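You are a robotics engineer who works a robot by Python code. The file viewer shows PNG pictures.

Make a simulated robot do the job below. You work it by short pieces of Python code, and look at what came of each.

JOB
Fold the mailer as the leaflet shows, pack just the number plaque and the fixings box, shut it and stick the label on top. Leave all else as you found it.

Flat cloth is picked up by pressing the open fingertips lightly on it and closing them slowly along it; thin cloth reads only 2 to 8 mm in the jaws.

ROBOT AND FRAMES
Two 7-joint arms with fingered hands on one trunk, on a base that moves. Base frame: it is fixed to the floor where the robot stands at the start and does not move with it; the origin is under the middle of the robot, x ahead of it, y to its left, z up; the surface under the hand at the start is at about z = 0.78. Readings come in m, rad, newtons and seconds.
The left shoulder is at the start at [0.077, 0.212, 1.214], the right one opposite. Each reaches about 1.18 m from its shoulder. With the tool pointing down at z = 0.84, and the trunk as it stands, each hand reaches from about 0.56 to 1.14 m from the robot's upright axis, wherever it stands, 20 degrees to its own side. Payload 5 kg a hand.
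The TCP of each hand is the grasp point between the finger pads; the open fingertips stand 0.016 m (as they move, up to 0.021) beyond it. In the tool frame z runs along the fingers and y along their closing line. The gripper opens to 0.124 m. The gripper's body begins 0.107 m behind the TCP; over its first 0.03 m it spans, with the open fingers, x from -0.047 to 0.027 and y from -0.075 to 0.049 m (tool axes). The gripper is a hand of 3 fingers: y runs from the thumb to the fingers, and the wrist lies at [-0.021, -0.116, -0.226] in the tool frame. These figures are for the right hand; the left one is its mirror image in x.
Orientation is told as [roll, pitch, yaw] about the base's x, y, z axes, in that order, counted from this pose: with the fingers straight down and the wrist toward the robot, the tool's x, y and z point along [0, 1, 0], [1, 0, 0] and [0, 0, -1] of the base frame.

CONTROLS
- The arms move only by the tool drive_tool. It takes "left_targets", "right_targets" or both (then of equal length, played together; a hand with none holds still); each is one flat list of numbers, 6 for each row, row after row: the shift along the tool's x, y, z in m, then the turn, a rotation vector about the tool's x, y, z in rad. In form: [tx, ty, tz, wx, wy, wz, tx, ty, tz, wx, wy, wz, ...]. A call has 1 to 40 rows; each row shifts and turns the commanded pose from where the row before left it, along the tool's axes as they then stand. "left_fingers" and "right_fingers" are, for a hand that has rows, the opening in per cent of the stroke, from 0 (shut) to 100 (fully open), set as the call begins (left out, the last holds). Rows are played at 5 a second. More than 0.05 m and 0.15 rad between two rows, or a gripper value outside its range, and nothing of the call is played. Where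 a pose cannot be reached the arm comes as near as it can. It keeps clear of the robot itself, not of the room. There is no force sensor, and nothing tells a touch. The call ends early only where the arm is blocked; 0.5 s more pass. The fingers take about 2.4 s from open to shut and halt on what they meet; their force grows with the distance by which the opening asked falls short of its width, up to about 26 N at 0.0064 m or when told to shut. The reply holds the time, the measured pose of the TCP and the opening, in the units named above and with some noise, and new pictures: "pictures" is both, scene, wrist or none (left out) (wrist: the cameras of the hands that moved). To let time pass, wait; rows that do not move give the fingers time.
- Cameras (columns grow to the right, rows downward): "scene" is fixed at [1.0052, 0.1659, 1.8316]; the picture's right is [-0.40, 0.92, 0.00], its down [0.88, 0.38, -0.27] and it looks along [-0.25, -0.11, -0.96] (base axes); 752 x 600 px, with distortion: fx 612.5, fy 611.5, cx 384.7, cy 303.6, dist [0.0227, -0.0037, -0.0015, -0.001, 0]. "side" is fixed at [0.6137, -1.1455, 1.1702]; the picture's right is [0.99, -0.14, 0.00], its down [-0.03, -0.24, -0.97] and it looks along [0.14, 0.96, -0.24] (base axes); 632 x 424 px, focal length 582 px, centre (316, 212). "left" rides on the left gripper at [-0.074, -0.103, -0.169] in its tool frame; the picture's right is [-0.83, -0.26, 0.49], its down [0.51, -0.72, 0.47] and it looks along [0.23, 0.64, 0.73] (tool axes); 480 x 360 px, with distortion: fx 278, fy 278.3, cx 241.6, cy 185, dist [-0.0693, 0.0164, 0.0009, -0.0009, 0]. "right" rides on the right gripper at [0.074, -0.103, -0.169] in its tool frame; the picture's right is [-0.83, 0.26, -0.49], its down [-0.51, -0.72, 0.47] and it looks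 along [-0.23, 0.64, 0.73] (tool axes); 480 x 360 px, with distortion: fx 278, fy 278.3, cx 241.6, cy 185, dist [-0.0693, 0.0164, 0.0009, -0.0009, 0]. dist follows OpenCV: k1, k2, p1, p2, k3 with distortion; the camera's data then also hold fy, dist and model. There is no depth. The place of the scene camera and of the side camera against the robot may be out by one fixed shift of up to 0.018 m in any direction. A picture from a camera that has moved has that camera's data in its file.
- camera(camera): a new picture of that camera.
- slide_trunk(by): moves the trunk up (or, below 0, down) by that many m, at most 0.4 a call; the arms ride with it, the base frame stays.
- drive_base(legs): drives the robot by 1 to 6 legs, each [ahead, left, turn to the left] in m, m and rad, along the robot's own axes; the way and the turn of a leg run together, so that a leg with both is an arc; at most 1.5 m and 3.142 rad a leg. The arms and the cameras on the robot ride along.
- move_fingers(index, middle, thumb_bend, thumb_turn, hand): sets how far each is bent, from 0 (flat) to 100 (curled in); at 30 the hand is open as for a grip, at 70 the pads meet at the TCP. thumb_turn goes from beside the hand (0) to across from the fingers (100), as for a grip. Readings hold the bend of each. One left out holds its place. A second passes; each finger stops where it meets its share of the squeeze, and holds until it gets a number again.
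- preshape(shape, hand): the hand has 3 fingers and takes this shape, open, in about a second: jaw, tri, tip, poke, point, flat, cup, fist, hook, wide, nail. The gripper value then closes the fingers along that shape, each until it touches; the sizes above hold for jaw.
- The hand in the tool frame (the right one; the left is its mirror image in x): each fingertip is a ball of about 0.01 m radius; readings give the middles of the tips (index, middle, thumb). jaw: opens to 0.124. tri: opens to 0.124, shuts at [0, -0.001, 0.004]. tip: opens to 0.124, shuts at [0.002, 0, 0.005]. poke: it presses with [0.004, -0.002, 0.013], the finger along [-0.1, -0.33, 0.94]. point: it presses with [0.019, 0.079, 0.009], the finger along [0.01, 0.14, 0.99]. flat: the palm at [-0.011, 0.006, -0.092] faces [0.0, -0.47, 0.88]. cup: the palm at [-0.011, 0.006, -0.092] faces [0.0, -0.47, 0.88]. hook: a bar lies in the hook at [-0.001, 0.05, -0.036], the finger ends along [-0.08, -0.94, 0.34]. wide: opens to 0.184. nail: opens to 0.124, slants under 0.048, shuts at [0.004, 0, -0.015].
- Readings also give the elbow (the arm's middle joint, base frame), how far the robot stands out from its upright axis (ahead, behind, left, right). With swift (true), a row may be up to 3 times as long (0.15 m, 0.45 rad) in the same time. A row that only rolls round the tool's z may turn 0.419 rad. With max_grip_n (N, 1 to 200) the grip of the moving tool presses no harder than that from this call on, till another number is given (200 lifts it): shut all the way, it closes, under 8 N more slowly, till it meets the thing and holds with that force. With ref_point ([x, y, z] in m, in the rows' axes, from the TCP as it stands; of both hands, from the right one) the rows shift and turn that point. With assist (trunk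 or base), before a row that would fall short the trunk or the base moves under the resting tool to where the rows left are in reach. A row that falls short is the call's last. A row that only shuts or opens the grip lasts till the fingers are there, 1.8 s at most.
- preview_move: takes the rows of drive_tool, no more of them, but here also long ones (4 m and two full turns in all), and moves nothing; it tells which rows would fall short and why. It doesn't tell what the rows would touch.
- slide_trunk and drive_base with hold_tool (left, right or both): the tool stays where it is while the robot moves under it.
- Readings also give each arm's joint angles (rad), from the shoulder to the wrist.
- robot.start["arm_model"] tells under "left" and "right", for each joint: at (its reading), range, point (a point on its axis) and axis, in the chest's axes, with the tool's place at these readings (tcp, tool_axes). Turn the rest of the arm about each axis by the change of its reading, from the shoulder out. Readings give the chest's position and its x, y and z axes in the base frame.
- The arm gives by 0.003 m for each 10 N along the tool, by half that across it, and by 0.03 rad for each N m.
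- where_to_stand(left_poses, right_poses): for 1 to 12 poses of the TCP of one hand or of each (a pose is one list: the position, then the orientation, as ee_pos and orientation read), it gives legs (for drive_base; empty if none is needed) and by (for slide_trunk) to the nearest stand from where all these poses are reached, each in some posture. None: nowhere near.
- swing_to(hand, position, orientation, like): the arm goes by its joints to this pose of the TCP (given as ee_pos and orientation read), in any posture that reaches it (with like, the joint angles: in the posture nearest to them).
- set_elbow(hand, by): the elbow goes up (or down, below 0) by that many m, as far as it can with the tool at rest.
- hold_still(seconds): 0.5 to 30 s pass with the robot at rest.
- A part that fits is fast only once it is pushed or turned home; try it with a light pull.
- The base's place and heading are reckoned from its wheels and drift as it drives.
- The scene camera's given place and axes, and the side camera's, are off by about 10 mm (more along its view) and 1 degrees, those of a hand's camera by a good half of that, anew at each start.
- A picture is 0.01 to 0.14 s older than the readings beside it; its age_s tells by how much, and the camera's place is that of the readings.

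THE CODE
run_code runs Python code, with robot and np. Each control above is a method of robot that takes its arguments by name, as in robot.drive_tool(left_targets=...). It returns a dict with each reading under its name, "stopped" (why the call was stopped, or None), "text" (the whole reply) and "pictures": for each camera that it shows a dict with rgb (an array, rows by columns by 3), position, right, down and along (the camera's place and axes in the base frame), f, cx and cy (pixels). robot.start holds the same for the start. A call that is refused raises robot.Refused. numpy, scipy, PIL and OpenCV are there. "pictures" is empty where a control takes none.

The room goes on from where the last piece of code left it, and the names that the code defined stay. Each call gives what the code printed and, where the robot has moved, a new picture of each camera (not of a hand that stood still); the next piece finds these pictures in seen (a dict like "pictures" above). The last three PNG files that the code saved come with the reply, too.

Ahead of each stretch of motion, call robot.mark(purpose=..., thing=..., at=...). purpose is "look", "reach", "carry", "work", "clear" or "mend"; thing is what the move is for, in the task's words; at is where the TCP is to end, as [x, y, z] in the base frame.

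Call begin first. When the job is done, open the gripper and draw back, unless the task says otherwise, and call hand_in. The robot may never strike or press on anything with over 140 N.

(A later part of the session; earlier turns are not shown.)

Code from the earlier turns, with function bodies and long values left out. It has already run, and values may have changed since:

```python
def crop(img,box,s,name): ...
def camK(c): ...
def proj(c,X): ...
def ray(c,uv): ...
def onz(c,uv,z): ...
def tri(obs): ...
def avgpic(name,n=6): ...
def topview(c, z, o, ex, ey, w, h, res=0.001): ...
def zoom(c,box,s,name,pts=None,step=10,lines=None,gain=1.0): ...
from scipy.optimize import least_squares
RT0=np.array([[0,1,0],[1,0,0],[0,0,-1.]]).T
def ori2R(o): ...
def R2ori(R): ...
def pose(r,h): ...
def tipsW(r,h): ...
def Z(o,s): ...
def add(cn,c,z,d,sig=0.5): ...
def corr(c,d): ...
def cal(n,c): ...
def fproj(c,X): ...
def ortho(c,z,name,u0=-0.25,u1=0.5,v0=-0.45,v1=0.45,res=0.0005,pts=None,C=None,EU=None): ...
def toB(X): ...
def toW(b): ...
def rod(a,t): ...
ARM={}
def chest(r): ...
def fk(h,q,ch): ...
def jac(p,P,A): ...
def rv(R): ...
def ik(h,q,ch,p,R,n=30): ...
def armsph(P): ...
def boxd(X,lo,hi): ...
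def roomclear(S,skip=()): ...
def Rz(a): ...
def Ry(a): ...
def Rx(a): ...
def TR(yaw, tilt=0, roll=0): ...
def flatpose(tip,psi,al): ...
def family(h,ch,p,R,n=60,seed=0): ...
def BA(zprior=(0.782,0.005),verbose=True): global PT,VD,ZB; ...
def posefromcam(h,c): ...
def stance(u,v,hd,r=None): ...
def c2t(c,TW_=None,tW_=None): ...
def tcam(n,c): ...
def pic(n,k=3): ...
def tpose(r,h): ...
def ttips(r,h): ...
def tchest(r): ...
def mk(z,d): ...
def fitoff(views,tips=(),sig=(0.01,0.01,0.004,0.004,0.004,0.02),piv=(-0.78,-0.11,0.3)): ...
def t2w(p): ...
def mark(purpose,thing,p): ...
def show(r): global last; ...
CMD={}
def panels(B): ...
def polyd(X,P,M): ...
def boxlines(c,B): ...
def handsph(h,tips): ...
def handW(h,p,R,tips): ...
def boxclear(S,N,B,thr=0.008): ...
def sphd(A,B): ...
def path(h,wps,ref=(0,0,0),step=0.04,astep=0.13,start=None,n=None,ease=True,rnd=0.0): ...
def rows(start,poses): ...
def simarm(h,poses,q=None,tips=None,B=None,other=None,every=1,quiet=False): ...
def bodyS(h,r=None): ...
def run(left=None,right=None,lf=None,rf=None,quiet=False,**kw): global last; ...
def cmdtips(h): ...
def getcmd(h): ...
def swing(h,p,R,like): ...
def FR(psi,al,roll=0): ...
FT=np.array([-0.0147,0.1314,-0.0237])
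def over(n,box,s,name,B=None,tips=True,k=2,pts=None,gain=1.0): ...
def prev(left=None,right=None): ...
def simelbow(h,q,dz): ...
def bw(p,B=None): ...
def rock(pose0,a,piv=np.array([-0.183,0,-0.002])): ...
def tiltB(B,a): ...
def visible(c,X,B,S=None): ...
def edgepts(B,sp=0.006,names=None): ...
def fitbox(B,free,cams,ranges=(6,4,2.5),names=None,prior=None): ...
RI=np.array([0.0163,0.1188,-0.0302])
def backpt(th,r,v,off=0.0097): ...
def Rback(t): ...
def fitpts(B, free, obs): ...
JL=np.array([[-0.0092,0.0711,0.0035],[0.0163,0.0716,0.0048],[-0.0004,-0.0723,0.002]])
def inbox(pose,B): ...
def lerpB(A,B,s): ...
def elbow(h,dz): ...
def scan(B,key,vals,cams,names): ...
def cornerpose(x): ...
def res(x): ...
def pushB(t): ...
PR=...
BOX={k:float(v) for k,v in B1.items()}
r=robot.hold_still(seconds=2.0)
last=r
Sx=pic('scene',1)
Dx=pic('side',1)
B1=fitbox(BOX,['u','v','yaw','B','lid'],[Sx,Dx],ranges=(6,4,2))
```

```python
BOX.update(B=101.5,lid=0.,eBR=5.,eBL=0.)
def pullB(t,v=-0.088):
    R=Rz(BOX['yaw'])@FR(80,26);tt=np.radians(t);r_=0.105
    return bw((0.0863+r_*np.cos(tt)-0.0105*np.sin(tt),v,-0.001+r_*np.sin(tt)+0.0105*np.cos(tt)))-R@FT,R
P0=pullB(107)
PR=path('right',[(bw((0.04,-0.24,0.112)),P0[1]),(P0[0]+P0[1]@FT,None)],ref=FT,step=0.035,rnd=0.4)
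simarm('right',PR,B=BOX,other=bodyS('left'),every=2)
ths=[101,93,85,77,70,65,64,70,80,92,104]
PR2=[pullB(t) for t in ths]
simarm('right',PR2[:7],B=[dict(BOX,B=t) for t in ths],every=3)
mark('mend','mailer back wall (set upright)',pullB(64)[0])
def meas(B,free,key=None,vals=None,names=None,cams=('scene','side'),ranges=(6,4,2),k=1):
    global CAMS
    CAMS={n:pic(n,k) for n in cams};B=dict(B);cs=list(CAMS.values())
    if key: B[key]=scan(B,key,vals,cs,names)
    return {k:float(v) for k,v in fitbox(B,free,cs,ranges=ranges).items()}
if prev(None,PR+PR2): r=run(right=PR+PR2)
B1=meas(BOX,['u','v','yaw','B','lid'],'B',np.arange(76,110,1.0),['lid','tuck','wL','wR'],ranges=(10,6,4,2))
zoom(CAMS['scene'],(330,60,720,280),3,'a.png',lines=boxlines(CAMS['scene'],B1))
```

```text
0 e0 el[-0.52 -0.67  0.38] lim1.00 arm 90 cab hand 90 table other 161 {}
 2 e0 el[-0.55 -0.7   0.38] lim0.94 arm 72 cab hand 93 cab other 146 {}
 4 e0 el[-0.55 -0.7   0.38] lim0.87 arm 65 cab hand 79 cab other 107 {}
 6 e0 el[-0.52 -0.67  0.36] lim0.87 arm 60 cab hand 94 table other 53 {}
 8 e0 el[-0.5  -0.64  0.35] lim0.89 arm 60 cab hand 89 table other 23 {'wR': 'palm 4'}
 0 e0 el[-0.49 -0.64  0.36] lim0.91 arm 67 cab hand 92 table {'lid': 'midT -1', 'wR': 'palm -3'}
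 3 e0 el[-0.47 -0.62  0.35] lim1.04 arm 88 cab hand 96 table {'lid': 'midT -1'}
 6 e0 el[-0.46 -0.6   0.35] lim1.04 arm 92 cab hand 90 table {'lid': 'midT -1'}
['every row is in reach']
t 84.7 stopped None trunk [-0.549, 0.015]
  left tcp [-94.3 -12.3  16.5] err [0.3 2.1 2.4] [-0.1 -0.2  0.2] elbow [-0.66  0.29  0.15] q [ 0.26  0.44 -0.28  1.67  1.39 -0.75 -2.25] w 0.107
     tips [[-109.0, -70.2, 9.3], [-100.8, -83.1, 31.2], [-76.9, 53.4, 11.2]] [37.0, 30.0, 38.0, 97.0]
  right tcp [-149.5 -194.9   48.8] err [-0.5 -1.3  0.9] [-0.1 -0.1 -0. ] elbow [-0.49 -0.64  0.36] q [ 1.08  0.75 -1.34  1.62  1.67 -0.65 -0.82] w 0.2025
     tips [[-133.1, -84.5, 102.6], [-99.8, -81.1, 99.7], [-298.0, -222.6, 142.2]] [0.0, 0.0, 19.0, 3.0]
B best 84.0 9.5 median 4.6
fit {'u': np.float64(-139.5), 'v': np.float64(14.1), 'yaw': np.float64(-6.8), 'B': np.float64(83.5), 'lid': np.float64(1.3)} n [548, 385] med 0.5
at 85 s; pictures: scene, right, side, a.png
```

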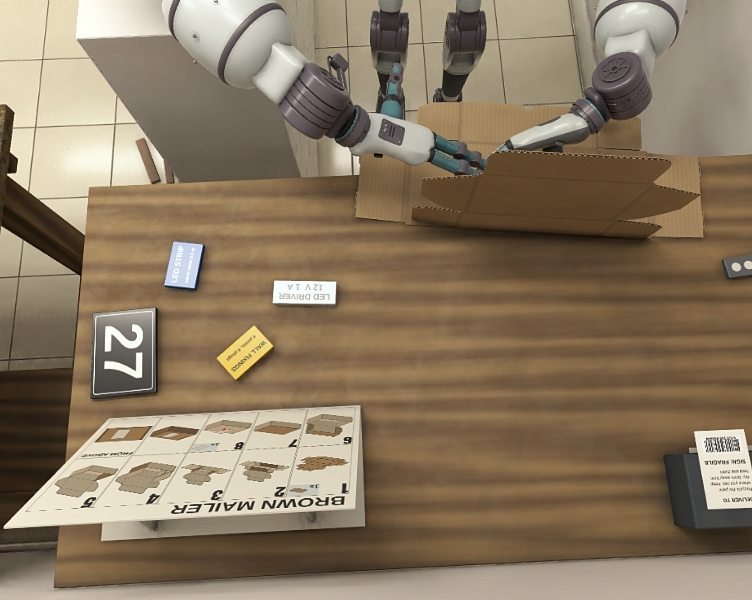

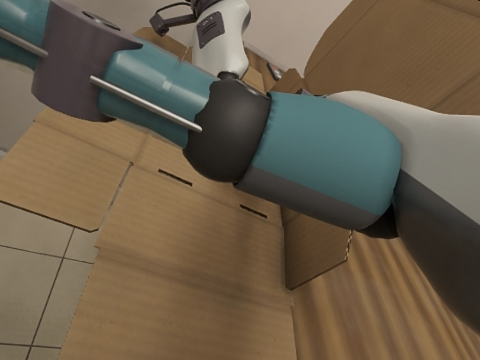

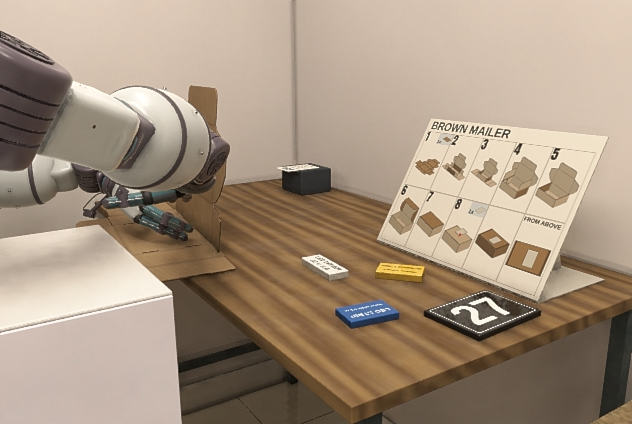

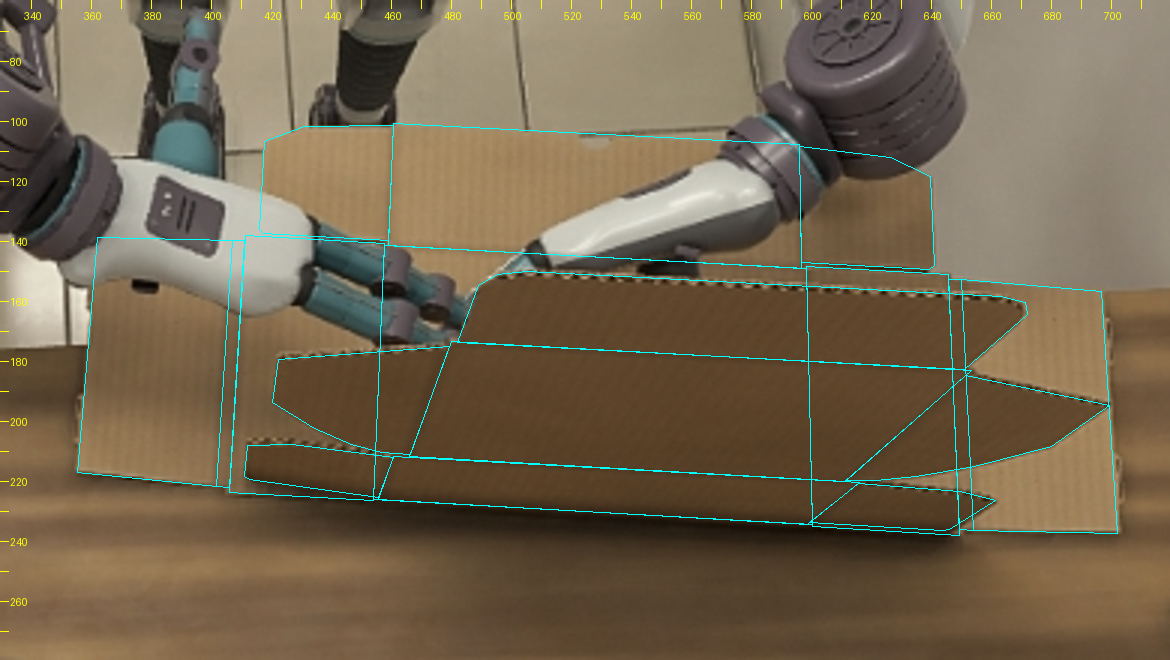

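```python
BOX.update({k:B1[k] for k in('u','v','yaw','B')});BOX['lid']=1.
def holdpose(u,v,yaw,lean,tips=JL,drop=np.array([0.0085,0.0122,0.0105]),press=0.003):
    def f(x):
        R=Rz(yaw)@Rx(lean)@Ry(-x[1])@RT0;z=(tips@R.T)[:,2]+x[0]-drop;return [min(z[0],z[1])*1e3,z[2]*1e3]
    x=least_squares(f,[0.014,0],x_scale=[.001,1]).x
    return np.array([u,v,x[0]-press]),Rz(yaw)@Rx(lean)@Ry(-x[1])@RT0
HF=holdpose(-0.015,0.0,-80,-11);print((HF[0]+JL@HF[1].T)*1000,HF[1][:,2])
HFw=inbox(HF,BOX)
PL=path('left',[(CMD['left'][0]+[-0.004,0,0.016],None),(HFw[0]+[0,0,0.016],HFw[1]),HFw],step=0.012,astep=0.14,rnd=0.3)
def pushF(t,r_=0.073,v=-0.035):
    R=Rz(BOX['yaw'])@FR(38,35);tt=np.radians(t)
    return bw((-0.0863-r_*np.cos(tt)-0.0103*np.sin(tt),v,-0.001+r_*np.sin(tt)-0.0103*np.cos(tt)))-R@FT,R
F0=pushF(-7,0.112)
PR=path('right',[(bw((-0.04,-0.15,0.12)),Rz(BOX['yaw'])@FR(62,30)),(bw((-0.2,-0.07,0.045)),F0[1]),(F0[0]+F0[1]@FT,None)],ref=FT,step=0.03,rnd=0.6)
n=max(len(PL),len(PR));PL=[CMD['left']]*(n-len(PL))+PL;PR=PR+[PR[-1]]*(n-len(PR));print(n)
qL=simarm('left',PL,tips=JL,B=BOX,every=3);print(qL)
qR=simarm('right',PR,B=BOX,other=[handW('left',*p,JL)[0] for p in PL],every=3);print(qR)
ths=[-9,-6,3,14,25,36,47,58,69,80,90,100,108,115,120,122]
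PR2=[pushF(t,r_) for t,r_ in zip(ths,[0.095,0.078]+[0.072]*6+[0.074,0.075]+[0.076]*6)]
SL=np.r_[handW('left',*HFw,JL)[0],armsph(fk('left',qL,tchest(last))[2])]
qR=simarm('right',PR2,q=qR,B=[dict(BOX,F=max(0,t)) for t in ths],other=SL,every=3);print(qR)
print(boxclear(*handW('left',*HFw,JL),dict(BOX,F=122),0.025))
prev(PL,PR)
```

```text
[[-11.4675 -71.6605  15.3134]
 [ 13.0437 -67.9168   9.2   ]
 [-29.0136  70.7275   7.5   ]] [-0.1783 -0.0863 -0.9802]
14
 0 e0 el[-0.66  0.29  0.15] lim0.75 arm 83 table hand -0 table {'base': 'idxT -2'}
 3 e0 el[-0.65  0.31  0.16] lim0.79 arm 95 wallL hand 16 table {}
 6 e0 el[-0.6   0.31  0.18] lim0.81 arm 88 wallL hand 13 table {}
 9 e0 el[-0.55  0.3   0.2 ] lim0.64 arm 97 wallL hand 13 table {}
12 e0 el[-0.52  0.29  0.21] lim0.48 arm 112 wallL hand 5 table {'base': 'thbT 3'}
13 e0 el[-0.52  0.29  0.21] lim0.49 arm 114 wallL hand -1 table {'base': 'thbT -3'}
[ 0.6227  0.467  -0.4225  1.4267  1.2876 -1.5212 -1.0589]
 0 e0 el[-0.5  -0.66  0.36] lim0.83 arm 62 cab hand 94 table other 28 {}
 3 e0 el[-0.58 -0.71  0.38] lim0.45 arm 68 cab hand 92 cab other 52 {}
 6 e0 el[-0.62 -0.69  0.31] lim0.26 arm 42 cab hand 109 table other 78 {}
 9 e0 el[-0.66 -0.62  0.23] lim0.20 arm -6 cab hand 145 table other 151 {}
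12 e0 el[-0.68 -0.57  0.18] lim0.35 arm -49 cab hand 147 table other 171 {}
13 e0 el[-0.68 -0.56  0.18] lim0.38 arm -53 cab hand 146 table other 172 {}
[ 0.4256  0.5759 -1.3442  2.1292 -0.1581 -1.1309  0.887 ]
 0 e0 el[-0.67 -0.56  0.18] lim0.40 arm -50 cab hand 128 table other 156 {}
 3 e0 el[-0.65 -0.56  0.19] lim0.36 arm -43 cab hand 109 table other 132 {'F': 'mid -8'}
 6 e0 el[-0.63 -0.57  0.2 ] lim0.31 arm -36 cab hand 103 table other 118 {'F': 'midT -1'}
 9 e0 el[-0.6  -0.57  0.21] lim0.30 arm -25 cab hand 91 table other 85 {'F': 'midT -1'}
12 e0 el[-0.58 -0.57  0.22] lim0.36 arm -17 cab hand 74 table other 48 {'F': 'midT -1'}
15 e0 el[-0.58 -0.56  0.22] lim0.40 arm -14 cab hand 63 table other 33 {'F': 'midT -0'}
[ 0.6709  0.5626 -1.2135  2.118   0.1975 -1.1942  0.7568]
{'base': 'thbT -3', 'F': 'thb 6', 'wL': 'wrist 24'}
['every row is in reach']
at 87 s; pictures: scene, side
```

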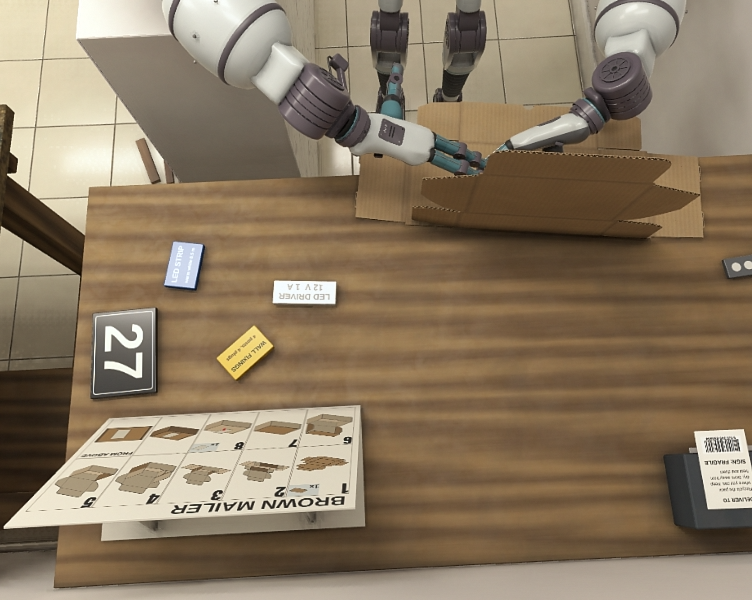

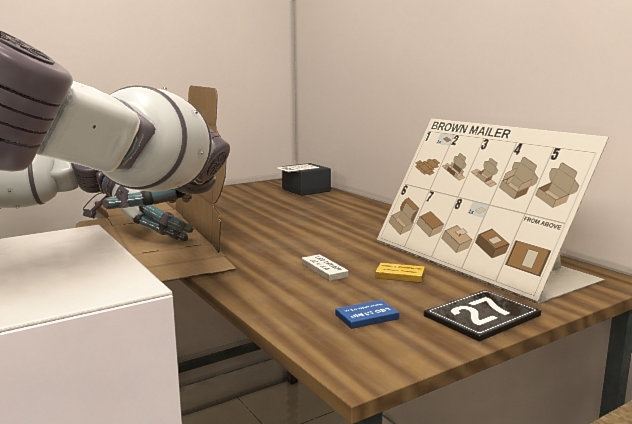

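```python
def evalpath(h,q,poses):
    ch=tchest(last);lim=ARM[h]['lim'];c=1;m=9;e_=0;w=9;dq=0
    for p,R in poses:
        q2,e=ik(h,q,ch,p,R);dq=max(dq,np.abs(q2-q).max());q=q2;P=fk(h,q,ch)[2];c=min(c,roomclear(armsph(P))[0]);m=min(m,np.minimum(q-lim[:,0],lim[:,1]-q).min());e_=max(e_,e);w=min(w,abs(q[5]))
    return q,'clear %.0f lim %.2f err %.0f j6 %.2f dq %.2f el %s'%(c*1000,m,e_*1000,w,dq,np.round(P[3],2))
def tryelbow(h,poses,dzs,q=None):
    q=np.array(last[h+'_joint angles']) if q is None else q
    for dz in dzs: print(dz,evalpath(h,simelbow(h,q,dz) if dz else q,poses)[1])
HF=holdpose(-0.011,0.0,-80,-14);HFw=inbox(HF,BOX)
PL=path('left',[(CMD['left'][0]+[-0.004,0,0.016],None),(HFw[0]+[0,0,0.016],HFw[1]),HFw],step=0.012,astep=0.14,rnd=0.3)
print(boxclear(*handW('left',*HFw,JL),dict(BOX,F=122),0.025),(HF[0]+JL@HF[1].T)*1000)
for psi,al in((38,35),(50,38),(58,40)):
    def pushF(t,r_=0.073,v=-0.035):
        R=Rz(BOX['yaw'])@FR(psi,al);tt=np.radians(t)
        return bw((-0.0863-r_*np.cos(tt)-0.0103*np.sin(tt),v,-0.001+r_*np.sin(tt)-0.0103*np.cos(tt)))-R@FT,R
    F0=pushF(-7,0.112)
    PR=path('right',[(bw((-0.04,-0.15,0.12)),Rz(BOX['yaw'])@FR(68,32)),(bw((-0.2,-0.07,0.045)),F0[1]),(F0[0]+F0[1]@FT,None)],ref=FT,step=0.03,rnd=0.6)
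    PR2=[pushF(t,r_) for t,r_ in zip(ths,[0.095,0.078]+[0.072]*6+[0.074,0.075]+[0.076]*6)]
    print(psi);tryelbow('right',PR+PR2,[0.05,0.1,0.15])
```

```text
{'base': 'thbT -2', 'F': 'thb 12', 'lid': 'wrist 12', 'tuck': 'wrist 23', 'wL': 'wrist 9'} [[ -7.2375 -71.6161  16.5987]
 [ 16.9275 -67.9419   9.2   ]
 [-25.4113  70.6167   7.5   ]]
38
0.05 clear -20 lim 0.20 err 0 j6 0.39 dq 0.30 el [-0.52 -0.58  0.27]
0.1 clear -85 lim 0.07 err 238 j6 0.07 dq 0.76 el [-0.82 -0.41  0.11]
0.15 clear -55 lim 0.08 err 350 j6 0.07 dq 0.61 el [-0.48 -0.66  0.4 ]
50
0.05 clear 6 lim 0.21 err 0 j6 0.39 dq 0.30 el [-0.49 -0.61  0.33]
0.1 clear 17 lim 0.07 err 140 j6 0.07 dq 0.49 el [-0.38 -0.58  0.49]
0.15 clear -52 lim 0.08 err 202 j6 0.07 dq 0.19 el [-0.37 -0.57  0.5 ]
58
0.05 clear 16 lim 0.23 err 0 j6 0.39 dq 0.30 el [-0.47 -0.62  0.36]
0.1 clear 10 lim 0.07 err 136 j6 0.07 dq 0.49 el [-0.35 -0.55  0.52]
0.15 clear -58 lim 0.08 err 188 j6 0.07 dq 0.16 el [-0.34 -0.53  0.54]
at 87 s; pictures: none, as the robot has not moved
```

```python
def trace(h,q,poses):
    ch=tchest(last);lim=ARM[h]['lim'];Q=[];SC=[]
    for p,R in poses:
        q2,e=ik(h,q,ch,p,R,12);dq=np.abs(q2-q).max();q=q2;P=fk(h,q,ch)[2];Q.append(q)
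        SC.append([roomclear(armsph(P))[0],np.minimum(q-lim[:,0],lim[:,1]-q).min(),e,dq])
    return Q,np.array(SC)
def score(SC): return min(SC[:,0].min()/0.05,SC[:,1].min()/0.25,1.5-SC[:,2].max()/0.004,0.6/max(SC[:,3].max(),0.3))
def planelbow(h,poses,idxs=None,dzs=(-.12,-.08,-.04,.04,.08,.12,.16),q=None,top=3):
    q=np.array(last[h+'_joint angles']) if q is None else q
    Q,SC=trace(h,q,poses);out=[(score(SC),None,0,SC)]
    for i in (idxs if idxs is not None else range(0,len(poses),2)):
        for dz in dzs:
            q1=simelbow(h,Q[i-1] if i else q,dz);S2=np.r_[SC[:i],trace(h,q1,poses[i:])[1]];out.append((score(S2),i,dz,S2))
    for s_,i,dz,S2 in [out[0]]+sorted(out[1:],key=lambda o:-o[0])[:top]: print('at',i,'dz',dz,'score %.2f clear %.0f lim %.2f err %.0f dq %.2f'%(s_,S2[:,0].min()*1000,S2[:,1].min(),S2[:,2].max()*1000,S2[:,3].max()))
for psi,al in((42,38),(52,42)):
    def pushF(t,r_=0.073,v=-0.035):
        R=Rz(BOX['yaw'])@FR(psi,al);tt=np.radians(t)
        return bw((-0.0863-r_*np.cos(tt)-0.0103*np.sin(tt),v,-0.001+r_*np.sin(tt)-0.0103*np.cos(tt)))-R@FT,R
    F0=pushF(-7,0.112)
    PR=path('right',[(bw((-0.04,-0.13,0.125)),Rz(BOX['yaw'])@FR(68,34)),(bw((-0.2,-0.06,0.045)),F0[1]),(F0[0]+F0[1]@FT,None)],ref=FT,step=0.03,rnd=0.6)
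    PR2=[pushF(t,r_) for t,r_ in zip(ths,[0.095,0.078]+[0.072]*6+[0.074,0.075]+[0.076]*6)]
    print(psi,len(PR));planelbow('right',PR+PR2,range(0,12),(.06,.1,.14,.18))
```

```text
42 14
at None dz 0 score -0.59 clear -29 lim 0.20 err 0 dq 0.25
at 9 dz 0.18 score 0.81 clear 43 lim 0.20 err 0 dq 0.25
at 8 dz 0.18 score 0.81 clear 50 lim 0.20 err 0 dq 0.25
at 7 dz 0.18 score 0.81 clear 62 lim 0.20 err 0 dq 0.25
52 14
at None dz 0 score 0.07 clear 3 lim 0.22 err 0 dq 0.25
at 9 dz 0.18 score 0.87 clear 55 lim 0.22 err 0 dq 0.25
at 10 dz 0.1 score 0.87 clear 50 lim 0.22 err 0 dq 0.25
at 10 dz 0.14 score 0.87 clear 51 lim 0.22 err 0 dq 0.25
at 87 s; pictures: none, as the robot has not moved
```

```python
psi,al=46,40
F0=pushF(-7,0.112)
PR=path('right',[(bw((-0.04,-0.13,0.125)),Rz(BOX['yaw'])@FR(68,34)),(bw((-0.2,-0.06,0.045)),F0[1]),(F0[0]+F0[1]@FT,None)],ref=FT,step=0.03,rnd=0.6)
PR2=[pushF(t,r_) for t,r_ in zip(ths,[0.095,0.078]+[0.072]*6+[0.074,0.075]+[0.076]*6)]
PLx=[CMD['left']]*2+PL;PLx+=[PLx[-1]]*(len(PR)-len(PLx))
print(min(sphd(handW('left',*a,JL)[0],handW('right',*b,last['right_fingertips'])[0]) for a,b in zip(PLx,PR)))
mark('reach','mailer front wall',F0[0])
if prev(PLx[:8],PR[:8]):
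    r=run(PLx[:8],PR[:8]);r=elbow('right',0.15)
    q,s_=evalpath('right',np.array(last['right_joint angles']),PR[8:]+PR2);print(s_)
    if int(s_.split()[1])>30 and prev(PLx[8:],PR[8:]): r=run(PLx[8:],PR[8:])
B1=meas(BOX,['u','v','yaw','B'])
```

```text
0.028161532494183718
['every row is in reach']
t 89.6 stopped None trunk [-0.549, 0.015]
  left tcp [-119.7    0.    30.3] err [-0.5  2.5  0.4] [ 0.1 -0.4  0.3] elbow [-0.61  0.32  0.18] q [ 0.4   0.51 -0.34  1.71  1.18 -1.07 -1.54] w 0.1173
     tips [[-134.6, -68.9, 28.5], [-113.7, -71.5, 41.7], [-109.0, 71.5, 20.8]] [31.0, 30.0, 33.0, 97.0]
  right tcp [-379.9 -148.    55.9] err [-1.3  0.2  1.6] [-0.2 -0.1 -0. ] elbow [-0.58 -0.67  0.31] q [ 0.8   0.84 -1.35  2.27  0.46 -0.98  0.55] w 0.2024
     tips [[-313.0, -48.4, 86.8], [-281.9, -59.9, 81.2], [-512.9, -96.1, 161.6]] [0.0, 0.0, 19.0, 3.0]
t 91.8 stopped None trunk [-0.549, 0.015]
  left tcp [-119.7   -0.2   30.3] err [-0.5  2.3  0.4] [ 0.  -0.3  0.3] elbow [-0.61  0.32  0.18] q [ 0.4   0.51 -0.34  1.71  1.19 -1.07 -1.54] w 0.1173
     tips [[-134.6, -69.1, 28.6], [-113.7, -71.7, 41.9], [-109.0, 71.2, 20.7]] [31.0, 30.0, 33.0, 97.0]
  right tcp [-381.  -147.6   55.3] err [-2.4  0.6  1. ] [ 0.1 -0.1  0.1] elbow [-0.45 -0.66  0.46] q [ 1.44  0.78 -2.08  2.27  0.27 -0.8   1.12] w 0.2024
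     tips [[-314.4, -48.0, 86.6], [-283.2, -59.4, 81.0], [-514.1, -96.4, 161.2]] [0.0, 0.0, 19.0, 3.0]
cmd moved [-0.9597 -0.5623  1.0267]
clear 60 lim 0.20 err 0 j6 0.93 dq 0.13 el [-0.4  -0.59  0.44]
['every row is in reach']
t 95.0 stopped None trunk [-0.549, 0.015]
  left tcp [-151.6   15.9   16.8] err [-1.2  0.5  3.2] [ 0.2 -0.1  0.1] elbow [-0.51  0.28  0.21] q [ 0.65  0.46 -0.43  1.38  1.31 -1.55 -1.05] w 0.1171
     tips [[-157.0, -54.4, 18.6], [-132.7, -54.3, 13.2], [-157.3, 88.2, 10.0]] [31.0, 30.0, 33.0, 97.0]
  right tcp [-450.3  -71.8  -43.5] err [-0.1 -2.4  0.5] [-0.1 -0.1  0.2] elbow [-0.45 -0.57  0.33] q [ 1.15  0.55 -2.04  2.15  0.05 -1.09  1.35] w 0.2024
     tips [[-367.6, 16.7, -17.8], [-338.8, 0.2, -23.8], [-570.0, 3.8, 63.8]] [0.0, 0.0, 19.0, 3.0]
fit {'u': np.float64(-139.7), 'v': np.float64(13.7), 'yaw': np.float64(-6.7), 'B': np.float64(83.7)} n [591, 640] med 0.54
at 95 s; pictures: scene, right, left, side
```

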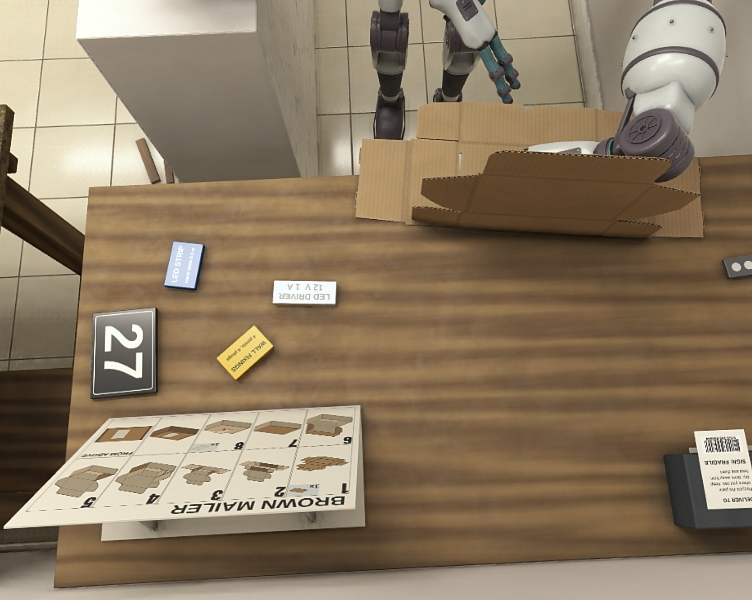

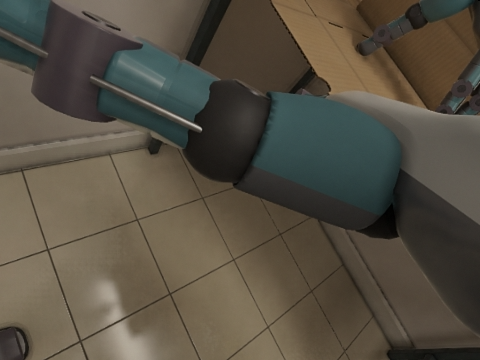

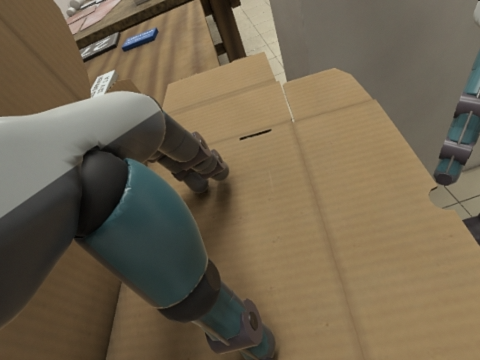

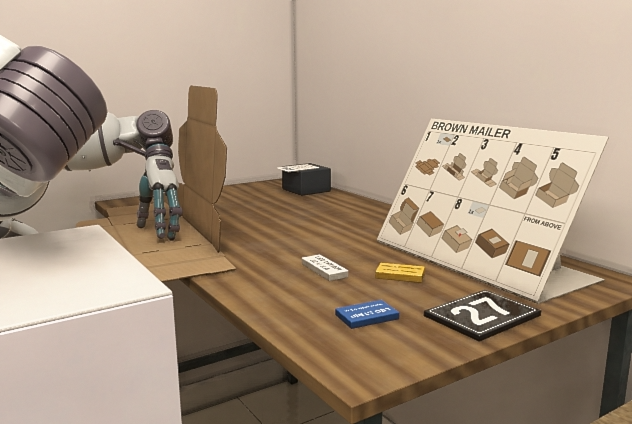

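```python
mark('work','mailer front wall',PR2[-1][0])
PLx=[(CMD['left'][0]+[0,0,-0.0015],CMD['left'][1])]
if prev(PLx,PR2): r=run(PLx,PR2)
print(r['right_fingertips'])
B1=meas(dict(BOX,F=118.),['u','v','yaw','F'],'F',np.arange(90,130,1.0),['F','eFL','eFR'],cams=('scene','side','left'),ranges=(8,5,3))
zoom(CAMS['side'],(60,100,260,300),4.5,'a.png',lines=boxlines(CAMS['side'],B1))
zoom(CAMS['left'],(100,0,480,360),2.5,'b.png',lines=boxlines(CAMS['left'],B1))
```

```text
['every row is in reach']
t 99.3 stopped None trunk [-0.549, 0.015]
  left tcp [-150.7   16.1   17.4] err [-0.3  0.7  5.3] [ 0.4 -0.5 -0.3] elbow [-0.51  0.28  0.21] q [ 0.65  0.46 -0.43  1.38  1.31 -1.55 -1.05] w 0.1137
     tips [[-156.6, -54.1, 18.9], [-133.0, -53.8, 12.6], [-155.7, 87.4, 12.0]] [31.0, 30.0, 36.0, 98.0]
  right tcp [-311.3  -85.9   51.2] err [-1.5  0.4  1.4] [-0.1 -0.2  0.9] elbow [-0.4  -0.59  0.44] q [ 1.43  0.59 -1.97  2.1   0.42 -0.93  1.2 ] w 0.2024
     tips [[-229.6, 3.7, 77.0], [-205.0, -11.9, 67.9], [-432.0, -11.7, 158.3]] [0.0, 1.0, 19.0, 3.0]
[[0.0159, 0.1192, -0.0298], [-0.0118, 0.1283, -0.0209], [0.1342, -0.0482, -0.106]]
F best 125.0 22.7 median 15.8
fit {'u': np.float64(-135.9), 'v': np.float64(11.0), 'yaw': np.float64(-5.0), 'F': np.float64(119.1)} n [519, 710, 131] med 0.78
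at 100 s; pictures: scene, right, side, a.png, b.png
```

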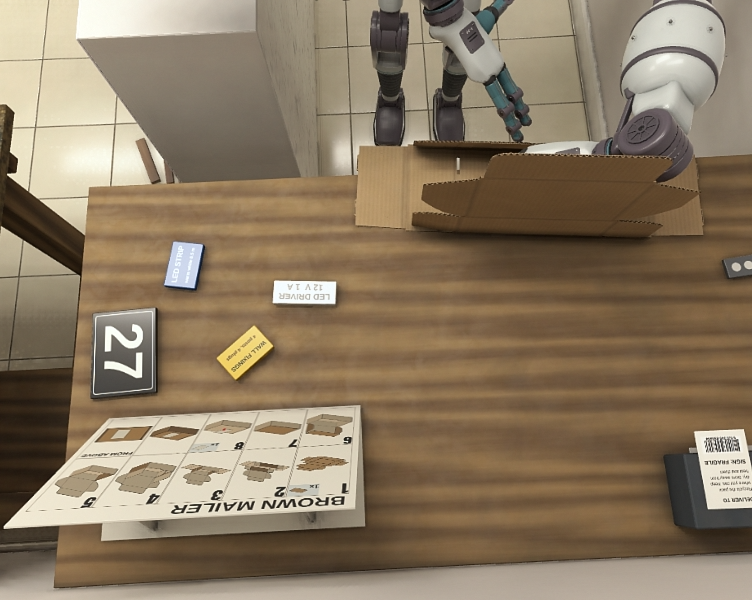

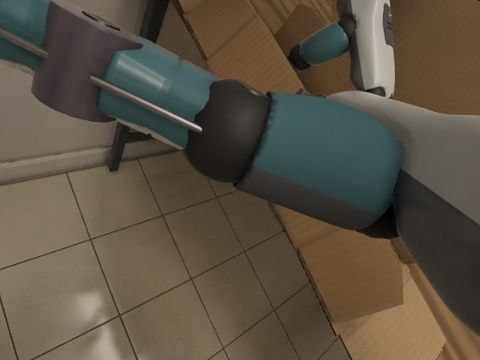

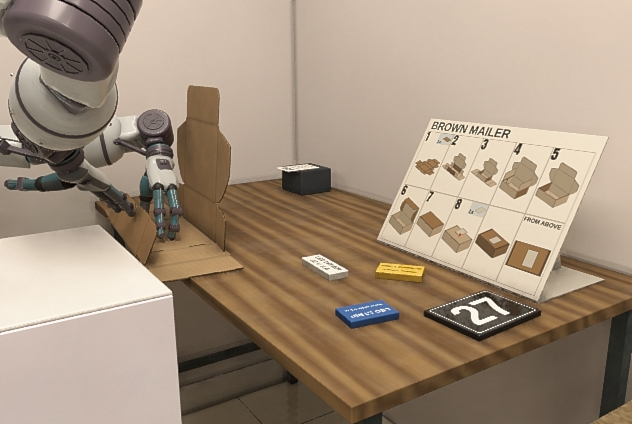

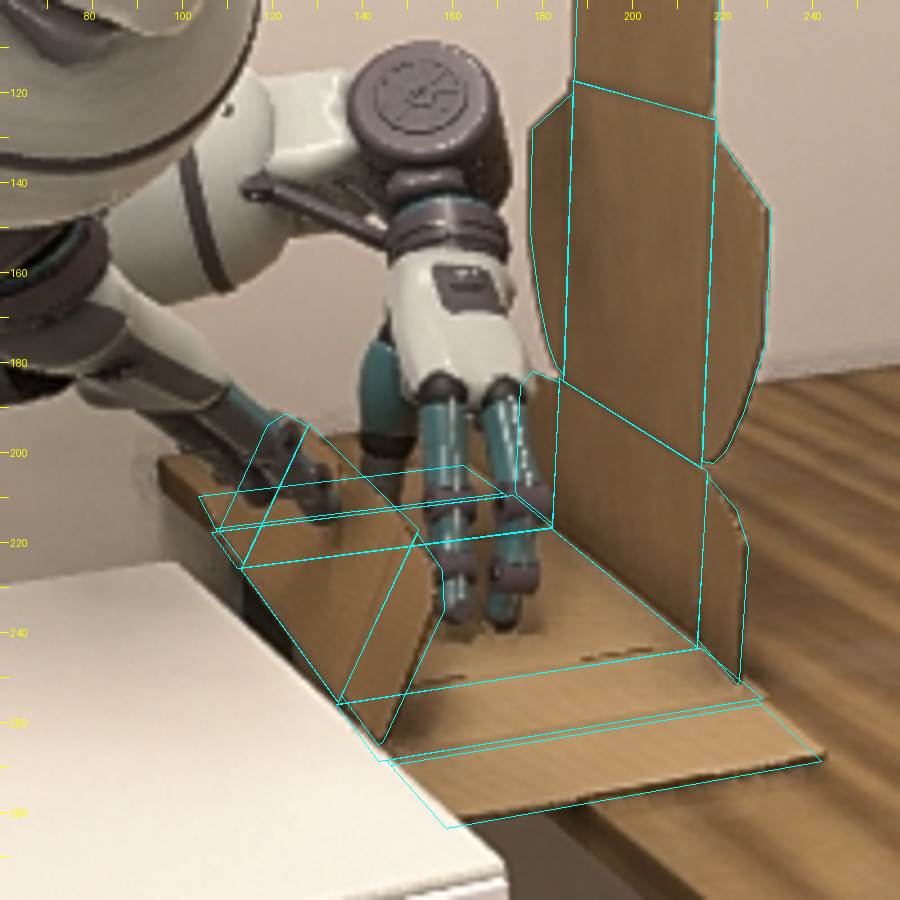

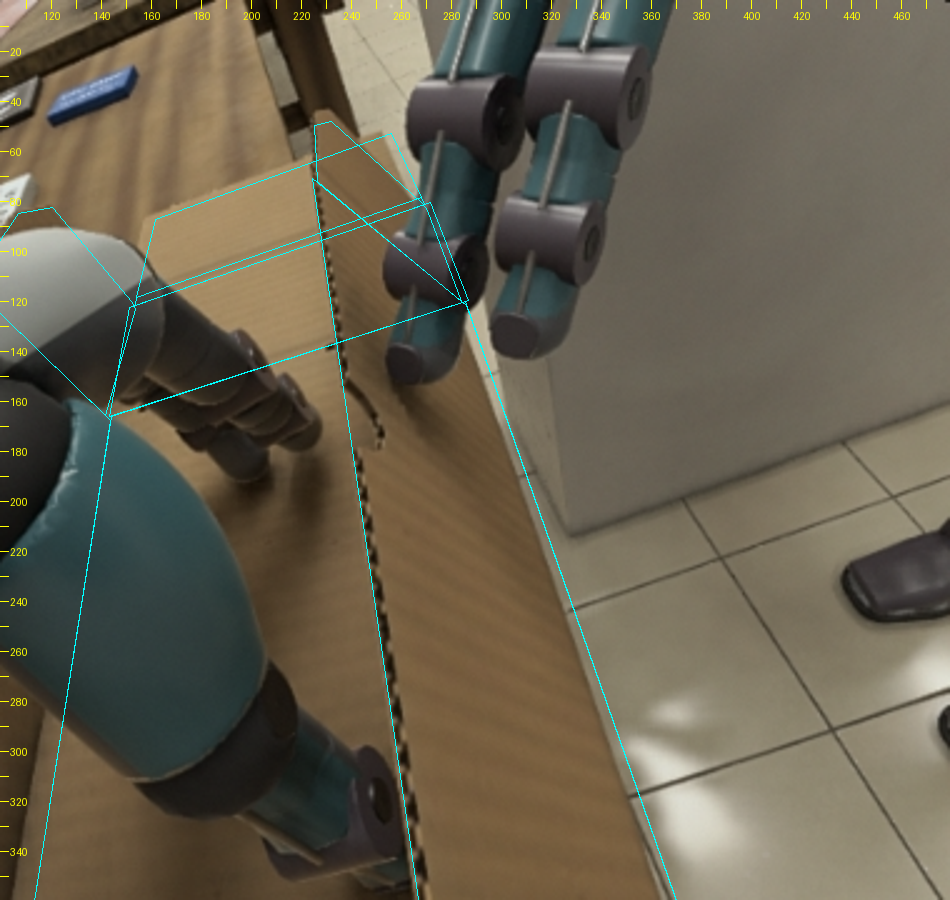

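```python
BOX.update({k:B1[k] for k in('u','v','yaw')});BOX['yaw']=-5.3
PRa=[pushF(t,0.076) for t in(122,124,124,118,106,92,78)]
RT_=np.array([[0.0163,0.1188,-0.0302],[-0.0147,0.1314,-0.0237]])
def earpose(h,ear,e,psi,al,a=0.06,z=0.05,B=None,gap=0.0):
    B=dict(BOX if B is None else B);B[ear]=e;M=panels(B)[ear][1];s=-1 if ear[1]=='F' else 1;t=1 if ear[2]=='L' else -1
    c=M[:3,:3]@np.array([s*(0.0863+z),t*(0.1297+a),-0.0103-gap])+M[:3,3];n=M[:3,2]
    R=Rz(B['yaw'])@FR(psi,al);T_=(RT_*([-1,1,1] if h=='left' else 1))@R.T;d=T_@n;w=np.exp(d/0.004);w/=w.sum()
    ref=w@T_;ref=ref+n*(d.max()-ref@n)
    return c-ref,R
BOX['F']=85.
es=[-12,0,14,28,42,56,70,83,95,106,115,122,124]
EF=[earpose('right','eFR',e,44+48*np.clip(e/122,0,1),42) for e in es]
PRb=path('right',[(bw((-0.135,-0.12,0.062)),None),(EF[0][0]+EF[0][1]@FT,EF[0][1])],ref=FT,start=PRa[-1],step=0.035,rnd=0.5)
HS=holdpose(-0.002,0.075,-80,0,press=0.0035);HSw=inbox(HS,BOX)
PL=[CMD['left']]*7+path('left',[(CMD['left'][0]+[0,0.004,0.014],None),(HSw[0]+[0,-0.004,0.014],HSw[1]),HSw],n=len(PRb)+2,rnd=0.2)
qL=simarm('left',PL[7:],tips=JL,B=BOX,every=2);SL=np.r_[handW('left',*HSw,JL)[0],armsph(fk('left',qL,tchest(last))[2])]
print(len(PRb));planelbow('right',PRa+PRb+EF,[7,7+len(PRb)],(-.06,.06))
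q=simarm('right',PRa+PRb,quiet=True)
simarm('right',EF,q=q,B=[dict(BOX,eFR=max(e,0)) for e in es],other=SL,every=3)
mark('work','mailer front wall',PRa[1][0])
if prev(PL,PRa+PRb+[EF[0]]*2): r=run(PL,PRa+PRb+[EF[0]]*2)
B1=meas(BOX,['u','v','yaw','F','B'],'F',np.arange(70,100,1.0),['F','eFL','eFR'],cams=('scene','side','left'),ranges=(5,3,2))
```

```text
0 e0 el[-0.51  0.28  0.21] lim0.45 arm 117 wallL hand 5 table {'base': 'thbT 3'}
 2 e0 el[-0.52  0.3   0.21] lim0.48 arm 101 wallL hand 12 table {}
 4 e0 el[-0.53  0.32  0.22] lim0.54 arm 83 wallL hand 13 table {}
 6 e0 el[-0.55  0.33  0.22] lim0.59 arm 71 wallL hand 6 table {'base': 'midT 6', 'sL': 'thbT 4'}
 7 e0 el[-0.55  0.33  0.21] lim0.60 arm 72 wallL hand -1 table {'base': 'midT -1', 'sL': 'thbT -3'}
6
at None dz 0 score 0.12 clear 81 lim 0.03 err 0 dq 0.75
at 13 dz -0.06 score 0.93 clear 65 lim 0.23 err 0 dq 0.23
at 7 dz -0.06 score 0.93 clear 69 lim 0.23 err 0 dq 0.27
at 13 dz 0.06 score 0.18 clear 81 lim 0.04 err 0 dq 0.69
 0 e0 el[-0.5  -0.7   0.47] lim0.25 arm 82 cab hand 89 table other 204 {}
 3 e0 el[-0.48 -0.7   0.52] lim0.35 arm 82 cab hand 58 table other 187 {'eFR': 'midT 4'}
 6 e0 el[-0.39 -0.62  0.61] lim0.03 arm 106 cab hand 43 table other 152 {'eFR': 'midT 3'}
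 9 e0 el[-0.39 -0.62  0.55] lim0.32 arm 144 cab hand 40 table other 108 {'eFR': 'idxT -0'}
12 e0 el[-0.38 -0.6   0.53] lim0.43 arm 156 cab hand 37 table other 84 {'eFR': 'idxT -1'}
['every row is in reach']
t 103.7 stopped None trunk [-0.549, 0.015]
  left tcp [-130.6   86.5   14.4] err [0.4 0.6 3.1] [ 0.1 -0.   0. ] elbow [-0.54  0.33  0.22] q [ 0.56  0.56 -0.36  1.48  1.26 -1.41 -1.18] w 0.1212
     tips [[-134.4, 16.1, 11.9], [-110.2, 16.2, 11.5], [-136.2, 158.1, 10.0]] [31.0, 30.0, 32.0, 97.0]
  right tcp [-378.8 -234.9   31.4] err [-0.2  0.6 -1. ] [-0.1  0.1 -0. ] elbow [-0.51 -0.71  0.47] q [ 1.41  0.92 -2.08  2.26  0.3  -0.82  1.13] w 0.2024
     tips [[-294.2, -146.8, 52.5], [-266.2, -164.2, 46.6], [-494.2, -155.5, 140.6]] [0.0, 0.0, 19.0, 3.0]
F best 82.0 23.3 median 13.8
fit {'u': np.float64(-134.4), 'v': np.float64(11.2), 'yaw': np.float64(-4.9), 'F': np.float64(81.3), 'B': np.float64(84.5)} n [588, 753, 213] med 0.51
at 104 s; pictures: scene, right, left, side
```

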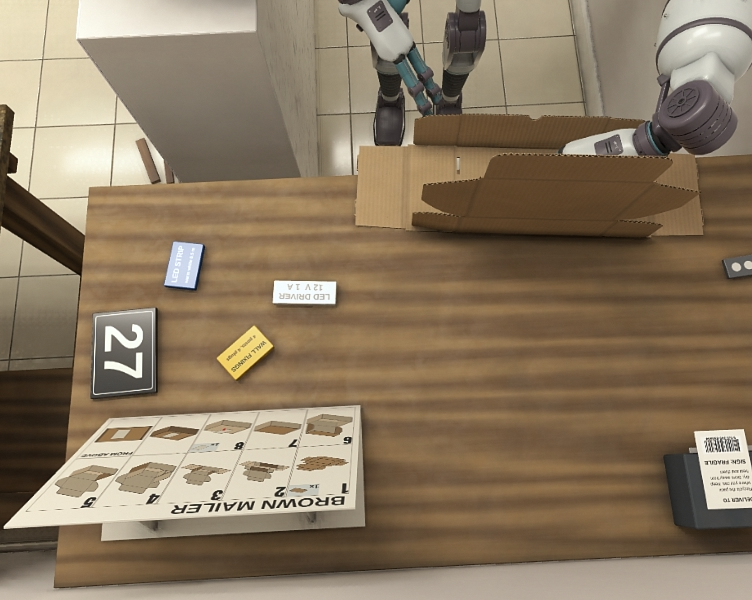

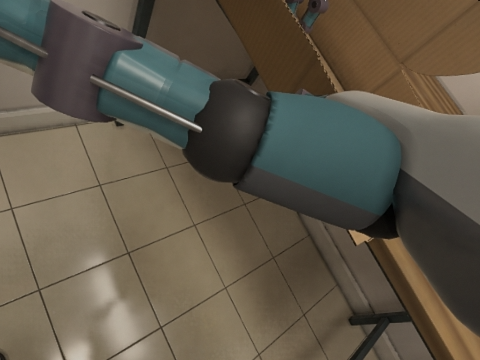

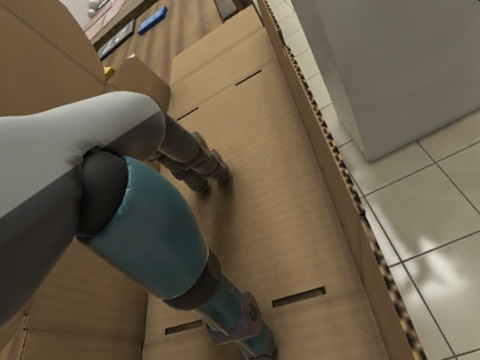

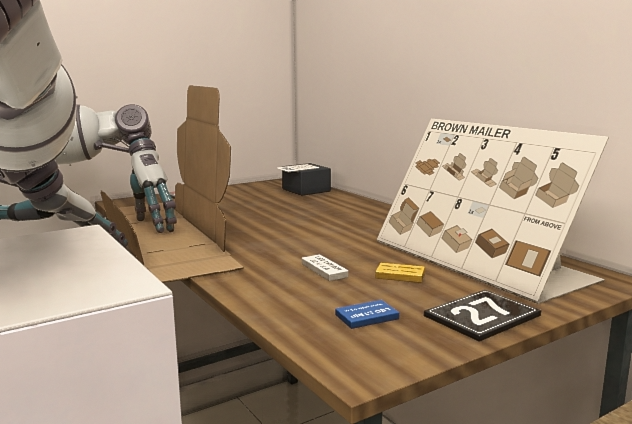

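```python
BOX.update({k:B1[k] for k in('u','v','yaw','F','B')})
es=[-8,4,18,32,46,60,73,85,97,108,117,124,127,127,120,105,88,72]
def psiF(e): return 44+48*np.clip(e/122,0,1)
EF=[earpose('right','eFR',e,psiF(e) if i<14 else 92,42 if i<14 else 42-3*(i-13)) for i,e in enumerate(es)]
mark('work','mailer front right ear',EF[12][0])
r=elbow('right',-0.06)
print(evalpath('right',np.array(last['right_joint angles']),EF)[1])
if prev(None,EF): r=run(right=EF)
B1=meas(dict(BOX,eFR=90.),['u','v','yaw','F','eFR'],'eFR',np.arange(60,120,1.0),['eFR'],cams=('scene','side','left'),ranges=(5,3,2))
zoom(CAMS['scene'],(350,90,560,250),5,'a.png',lines=boxlines(CAMS['scene'],B1))
```

```text
t 105.1 stopped None trunk [-0.549, 0.015]
  left tcp [-130.8   86.2   14.6] err [0.2 0.4 3.3] [-0.  -0.2 -0.2] elbow [-0.55  0.33  0.21] q [ 0.56  0.56 -0.36  1.49  1.26 -1.41 -1.19] w 0.1212
     tips [[-134.9, 15.9, 12.3], [-109.9, 15.5, 12.1], [-136.4, 159.2, 10.1]] [31.0, 30.0, 31.0, 98.0]
  right tcp [-378.4 -235.    31.8] err [ 0.1  0.5 -0.6] [-0.1  0.1  0.1] elbow [-0.56 -0.72  0.41] q [ 1.13  0.98 -1.75  2.26  0.38 -0.88  0.9 ] w 0.2024
     tips [[-294.1, -146.7, 52.9], [-266.0, -164.1, 47.0], [-494.1, -155.7, 141.0]] [0.0, 0.0, 19.0, 3.0]
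clear 65 lim 0.26 err 0 j6 0.47 dq 0.22 el [-0.48 -0.68  0.44]
['every row is in reach']
t 109.3 stopped None trunk [-0.549, 0.015]
  left tcp [-130.1   87.8   15.4] err [0.9 1.9 4.1] [ 0.  -0.2 -0. ] elbow [-0.55  0.33  0.21] q [ 0.56  0.56 -0.36  1.49  1.26 -1.41 -1.18] w 0.1134
     tips [[-134.0, 17.4, 13.0], [-108.6, 18.2, 12.5], [-135.5, 157.1, 10.7]] [31.0, 31.0, 36.0, 97.0]
  right tcp [-209.9 -269.9   16.5] err [-0.6 -1.1  1.7] [ 0.2 -0.2  0. ] elbow [-0.49 -0.68  0.43] q [ 1.3   0.85 -1.72  1.62  2.08 -0.65 -1.29] w 0.2024
     tips [[-220.3, -155.5, 62.9], [-188.6, -145.0, 59.6], [-347.4, -325.9, 114.1]] [0.0, 0.0, 19.0, 3.0]
eFR best 84.0 26.1 median 18.7
fit {'u': np.float64(-133.9), 'v': np.float64(12.0), 'yaw': np.float64(-4.7), 'F': np.float64(74.6), 'eFR': np.float64(84.2)} n [580, 392, 181] med 0.67
at 110 s; pictures: scene, right, left, side, a.png
```

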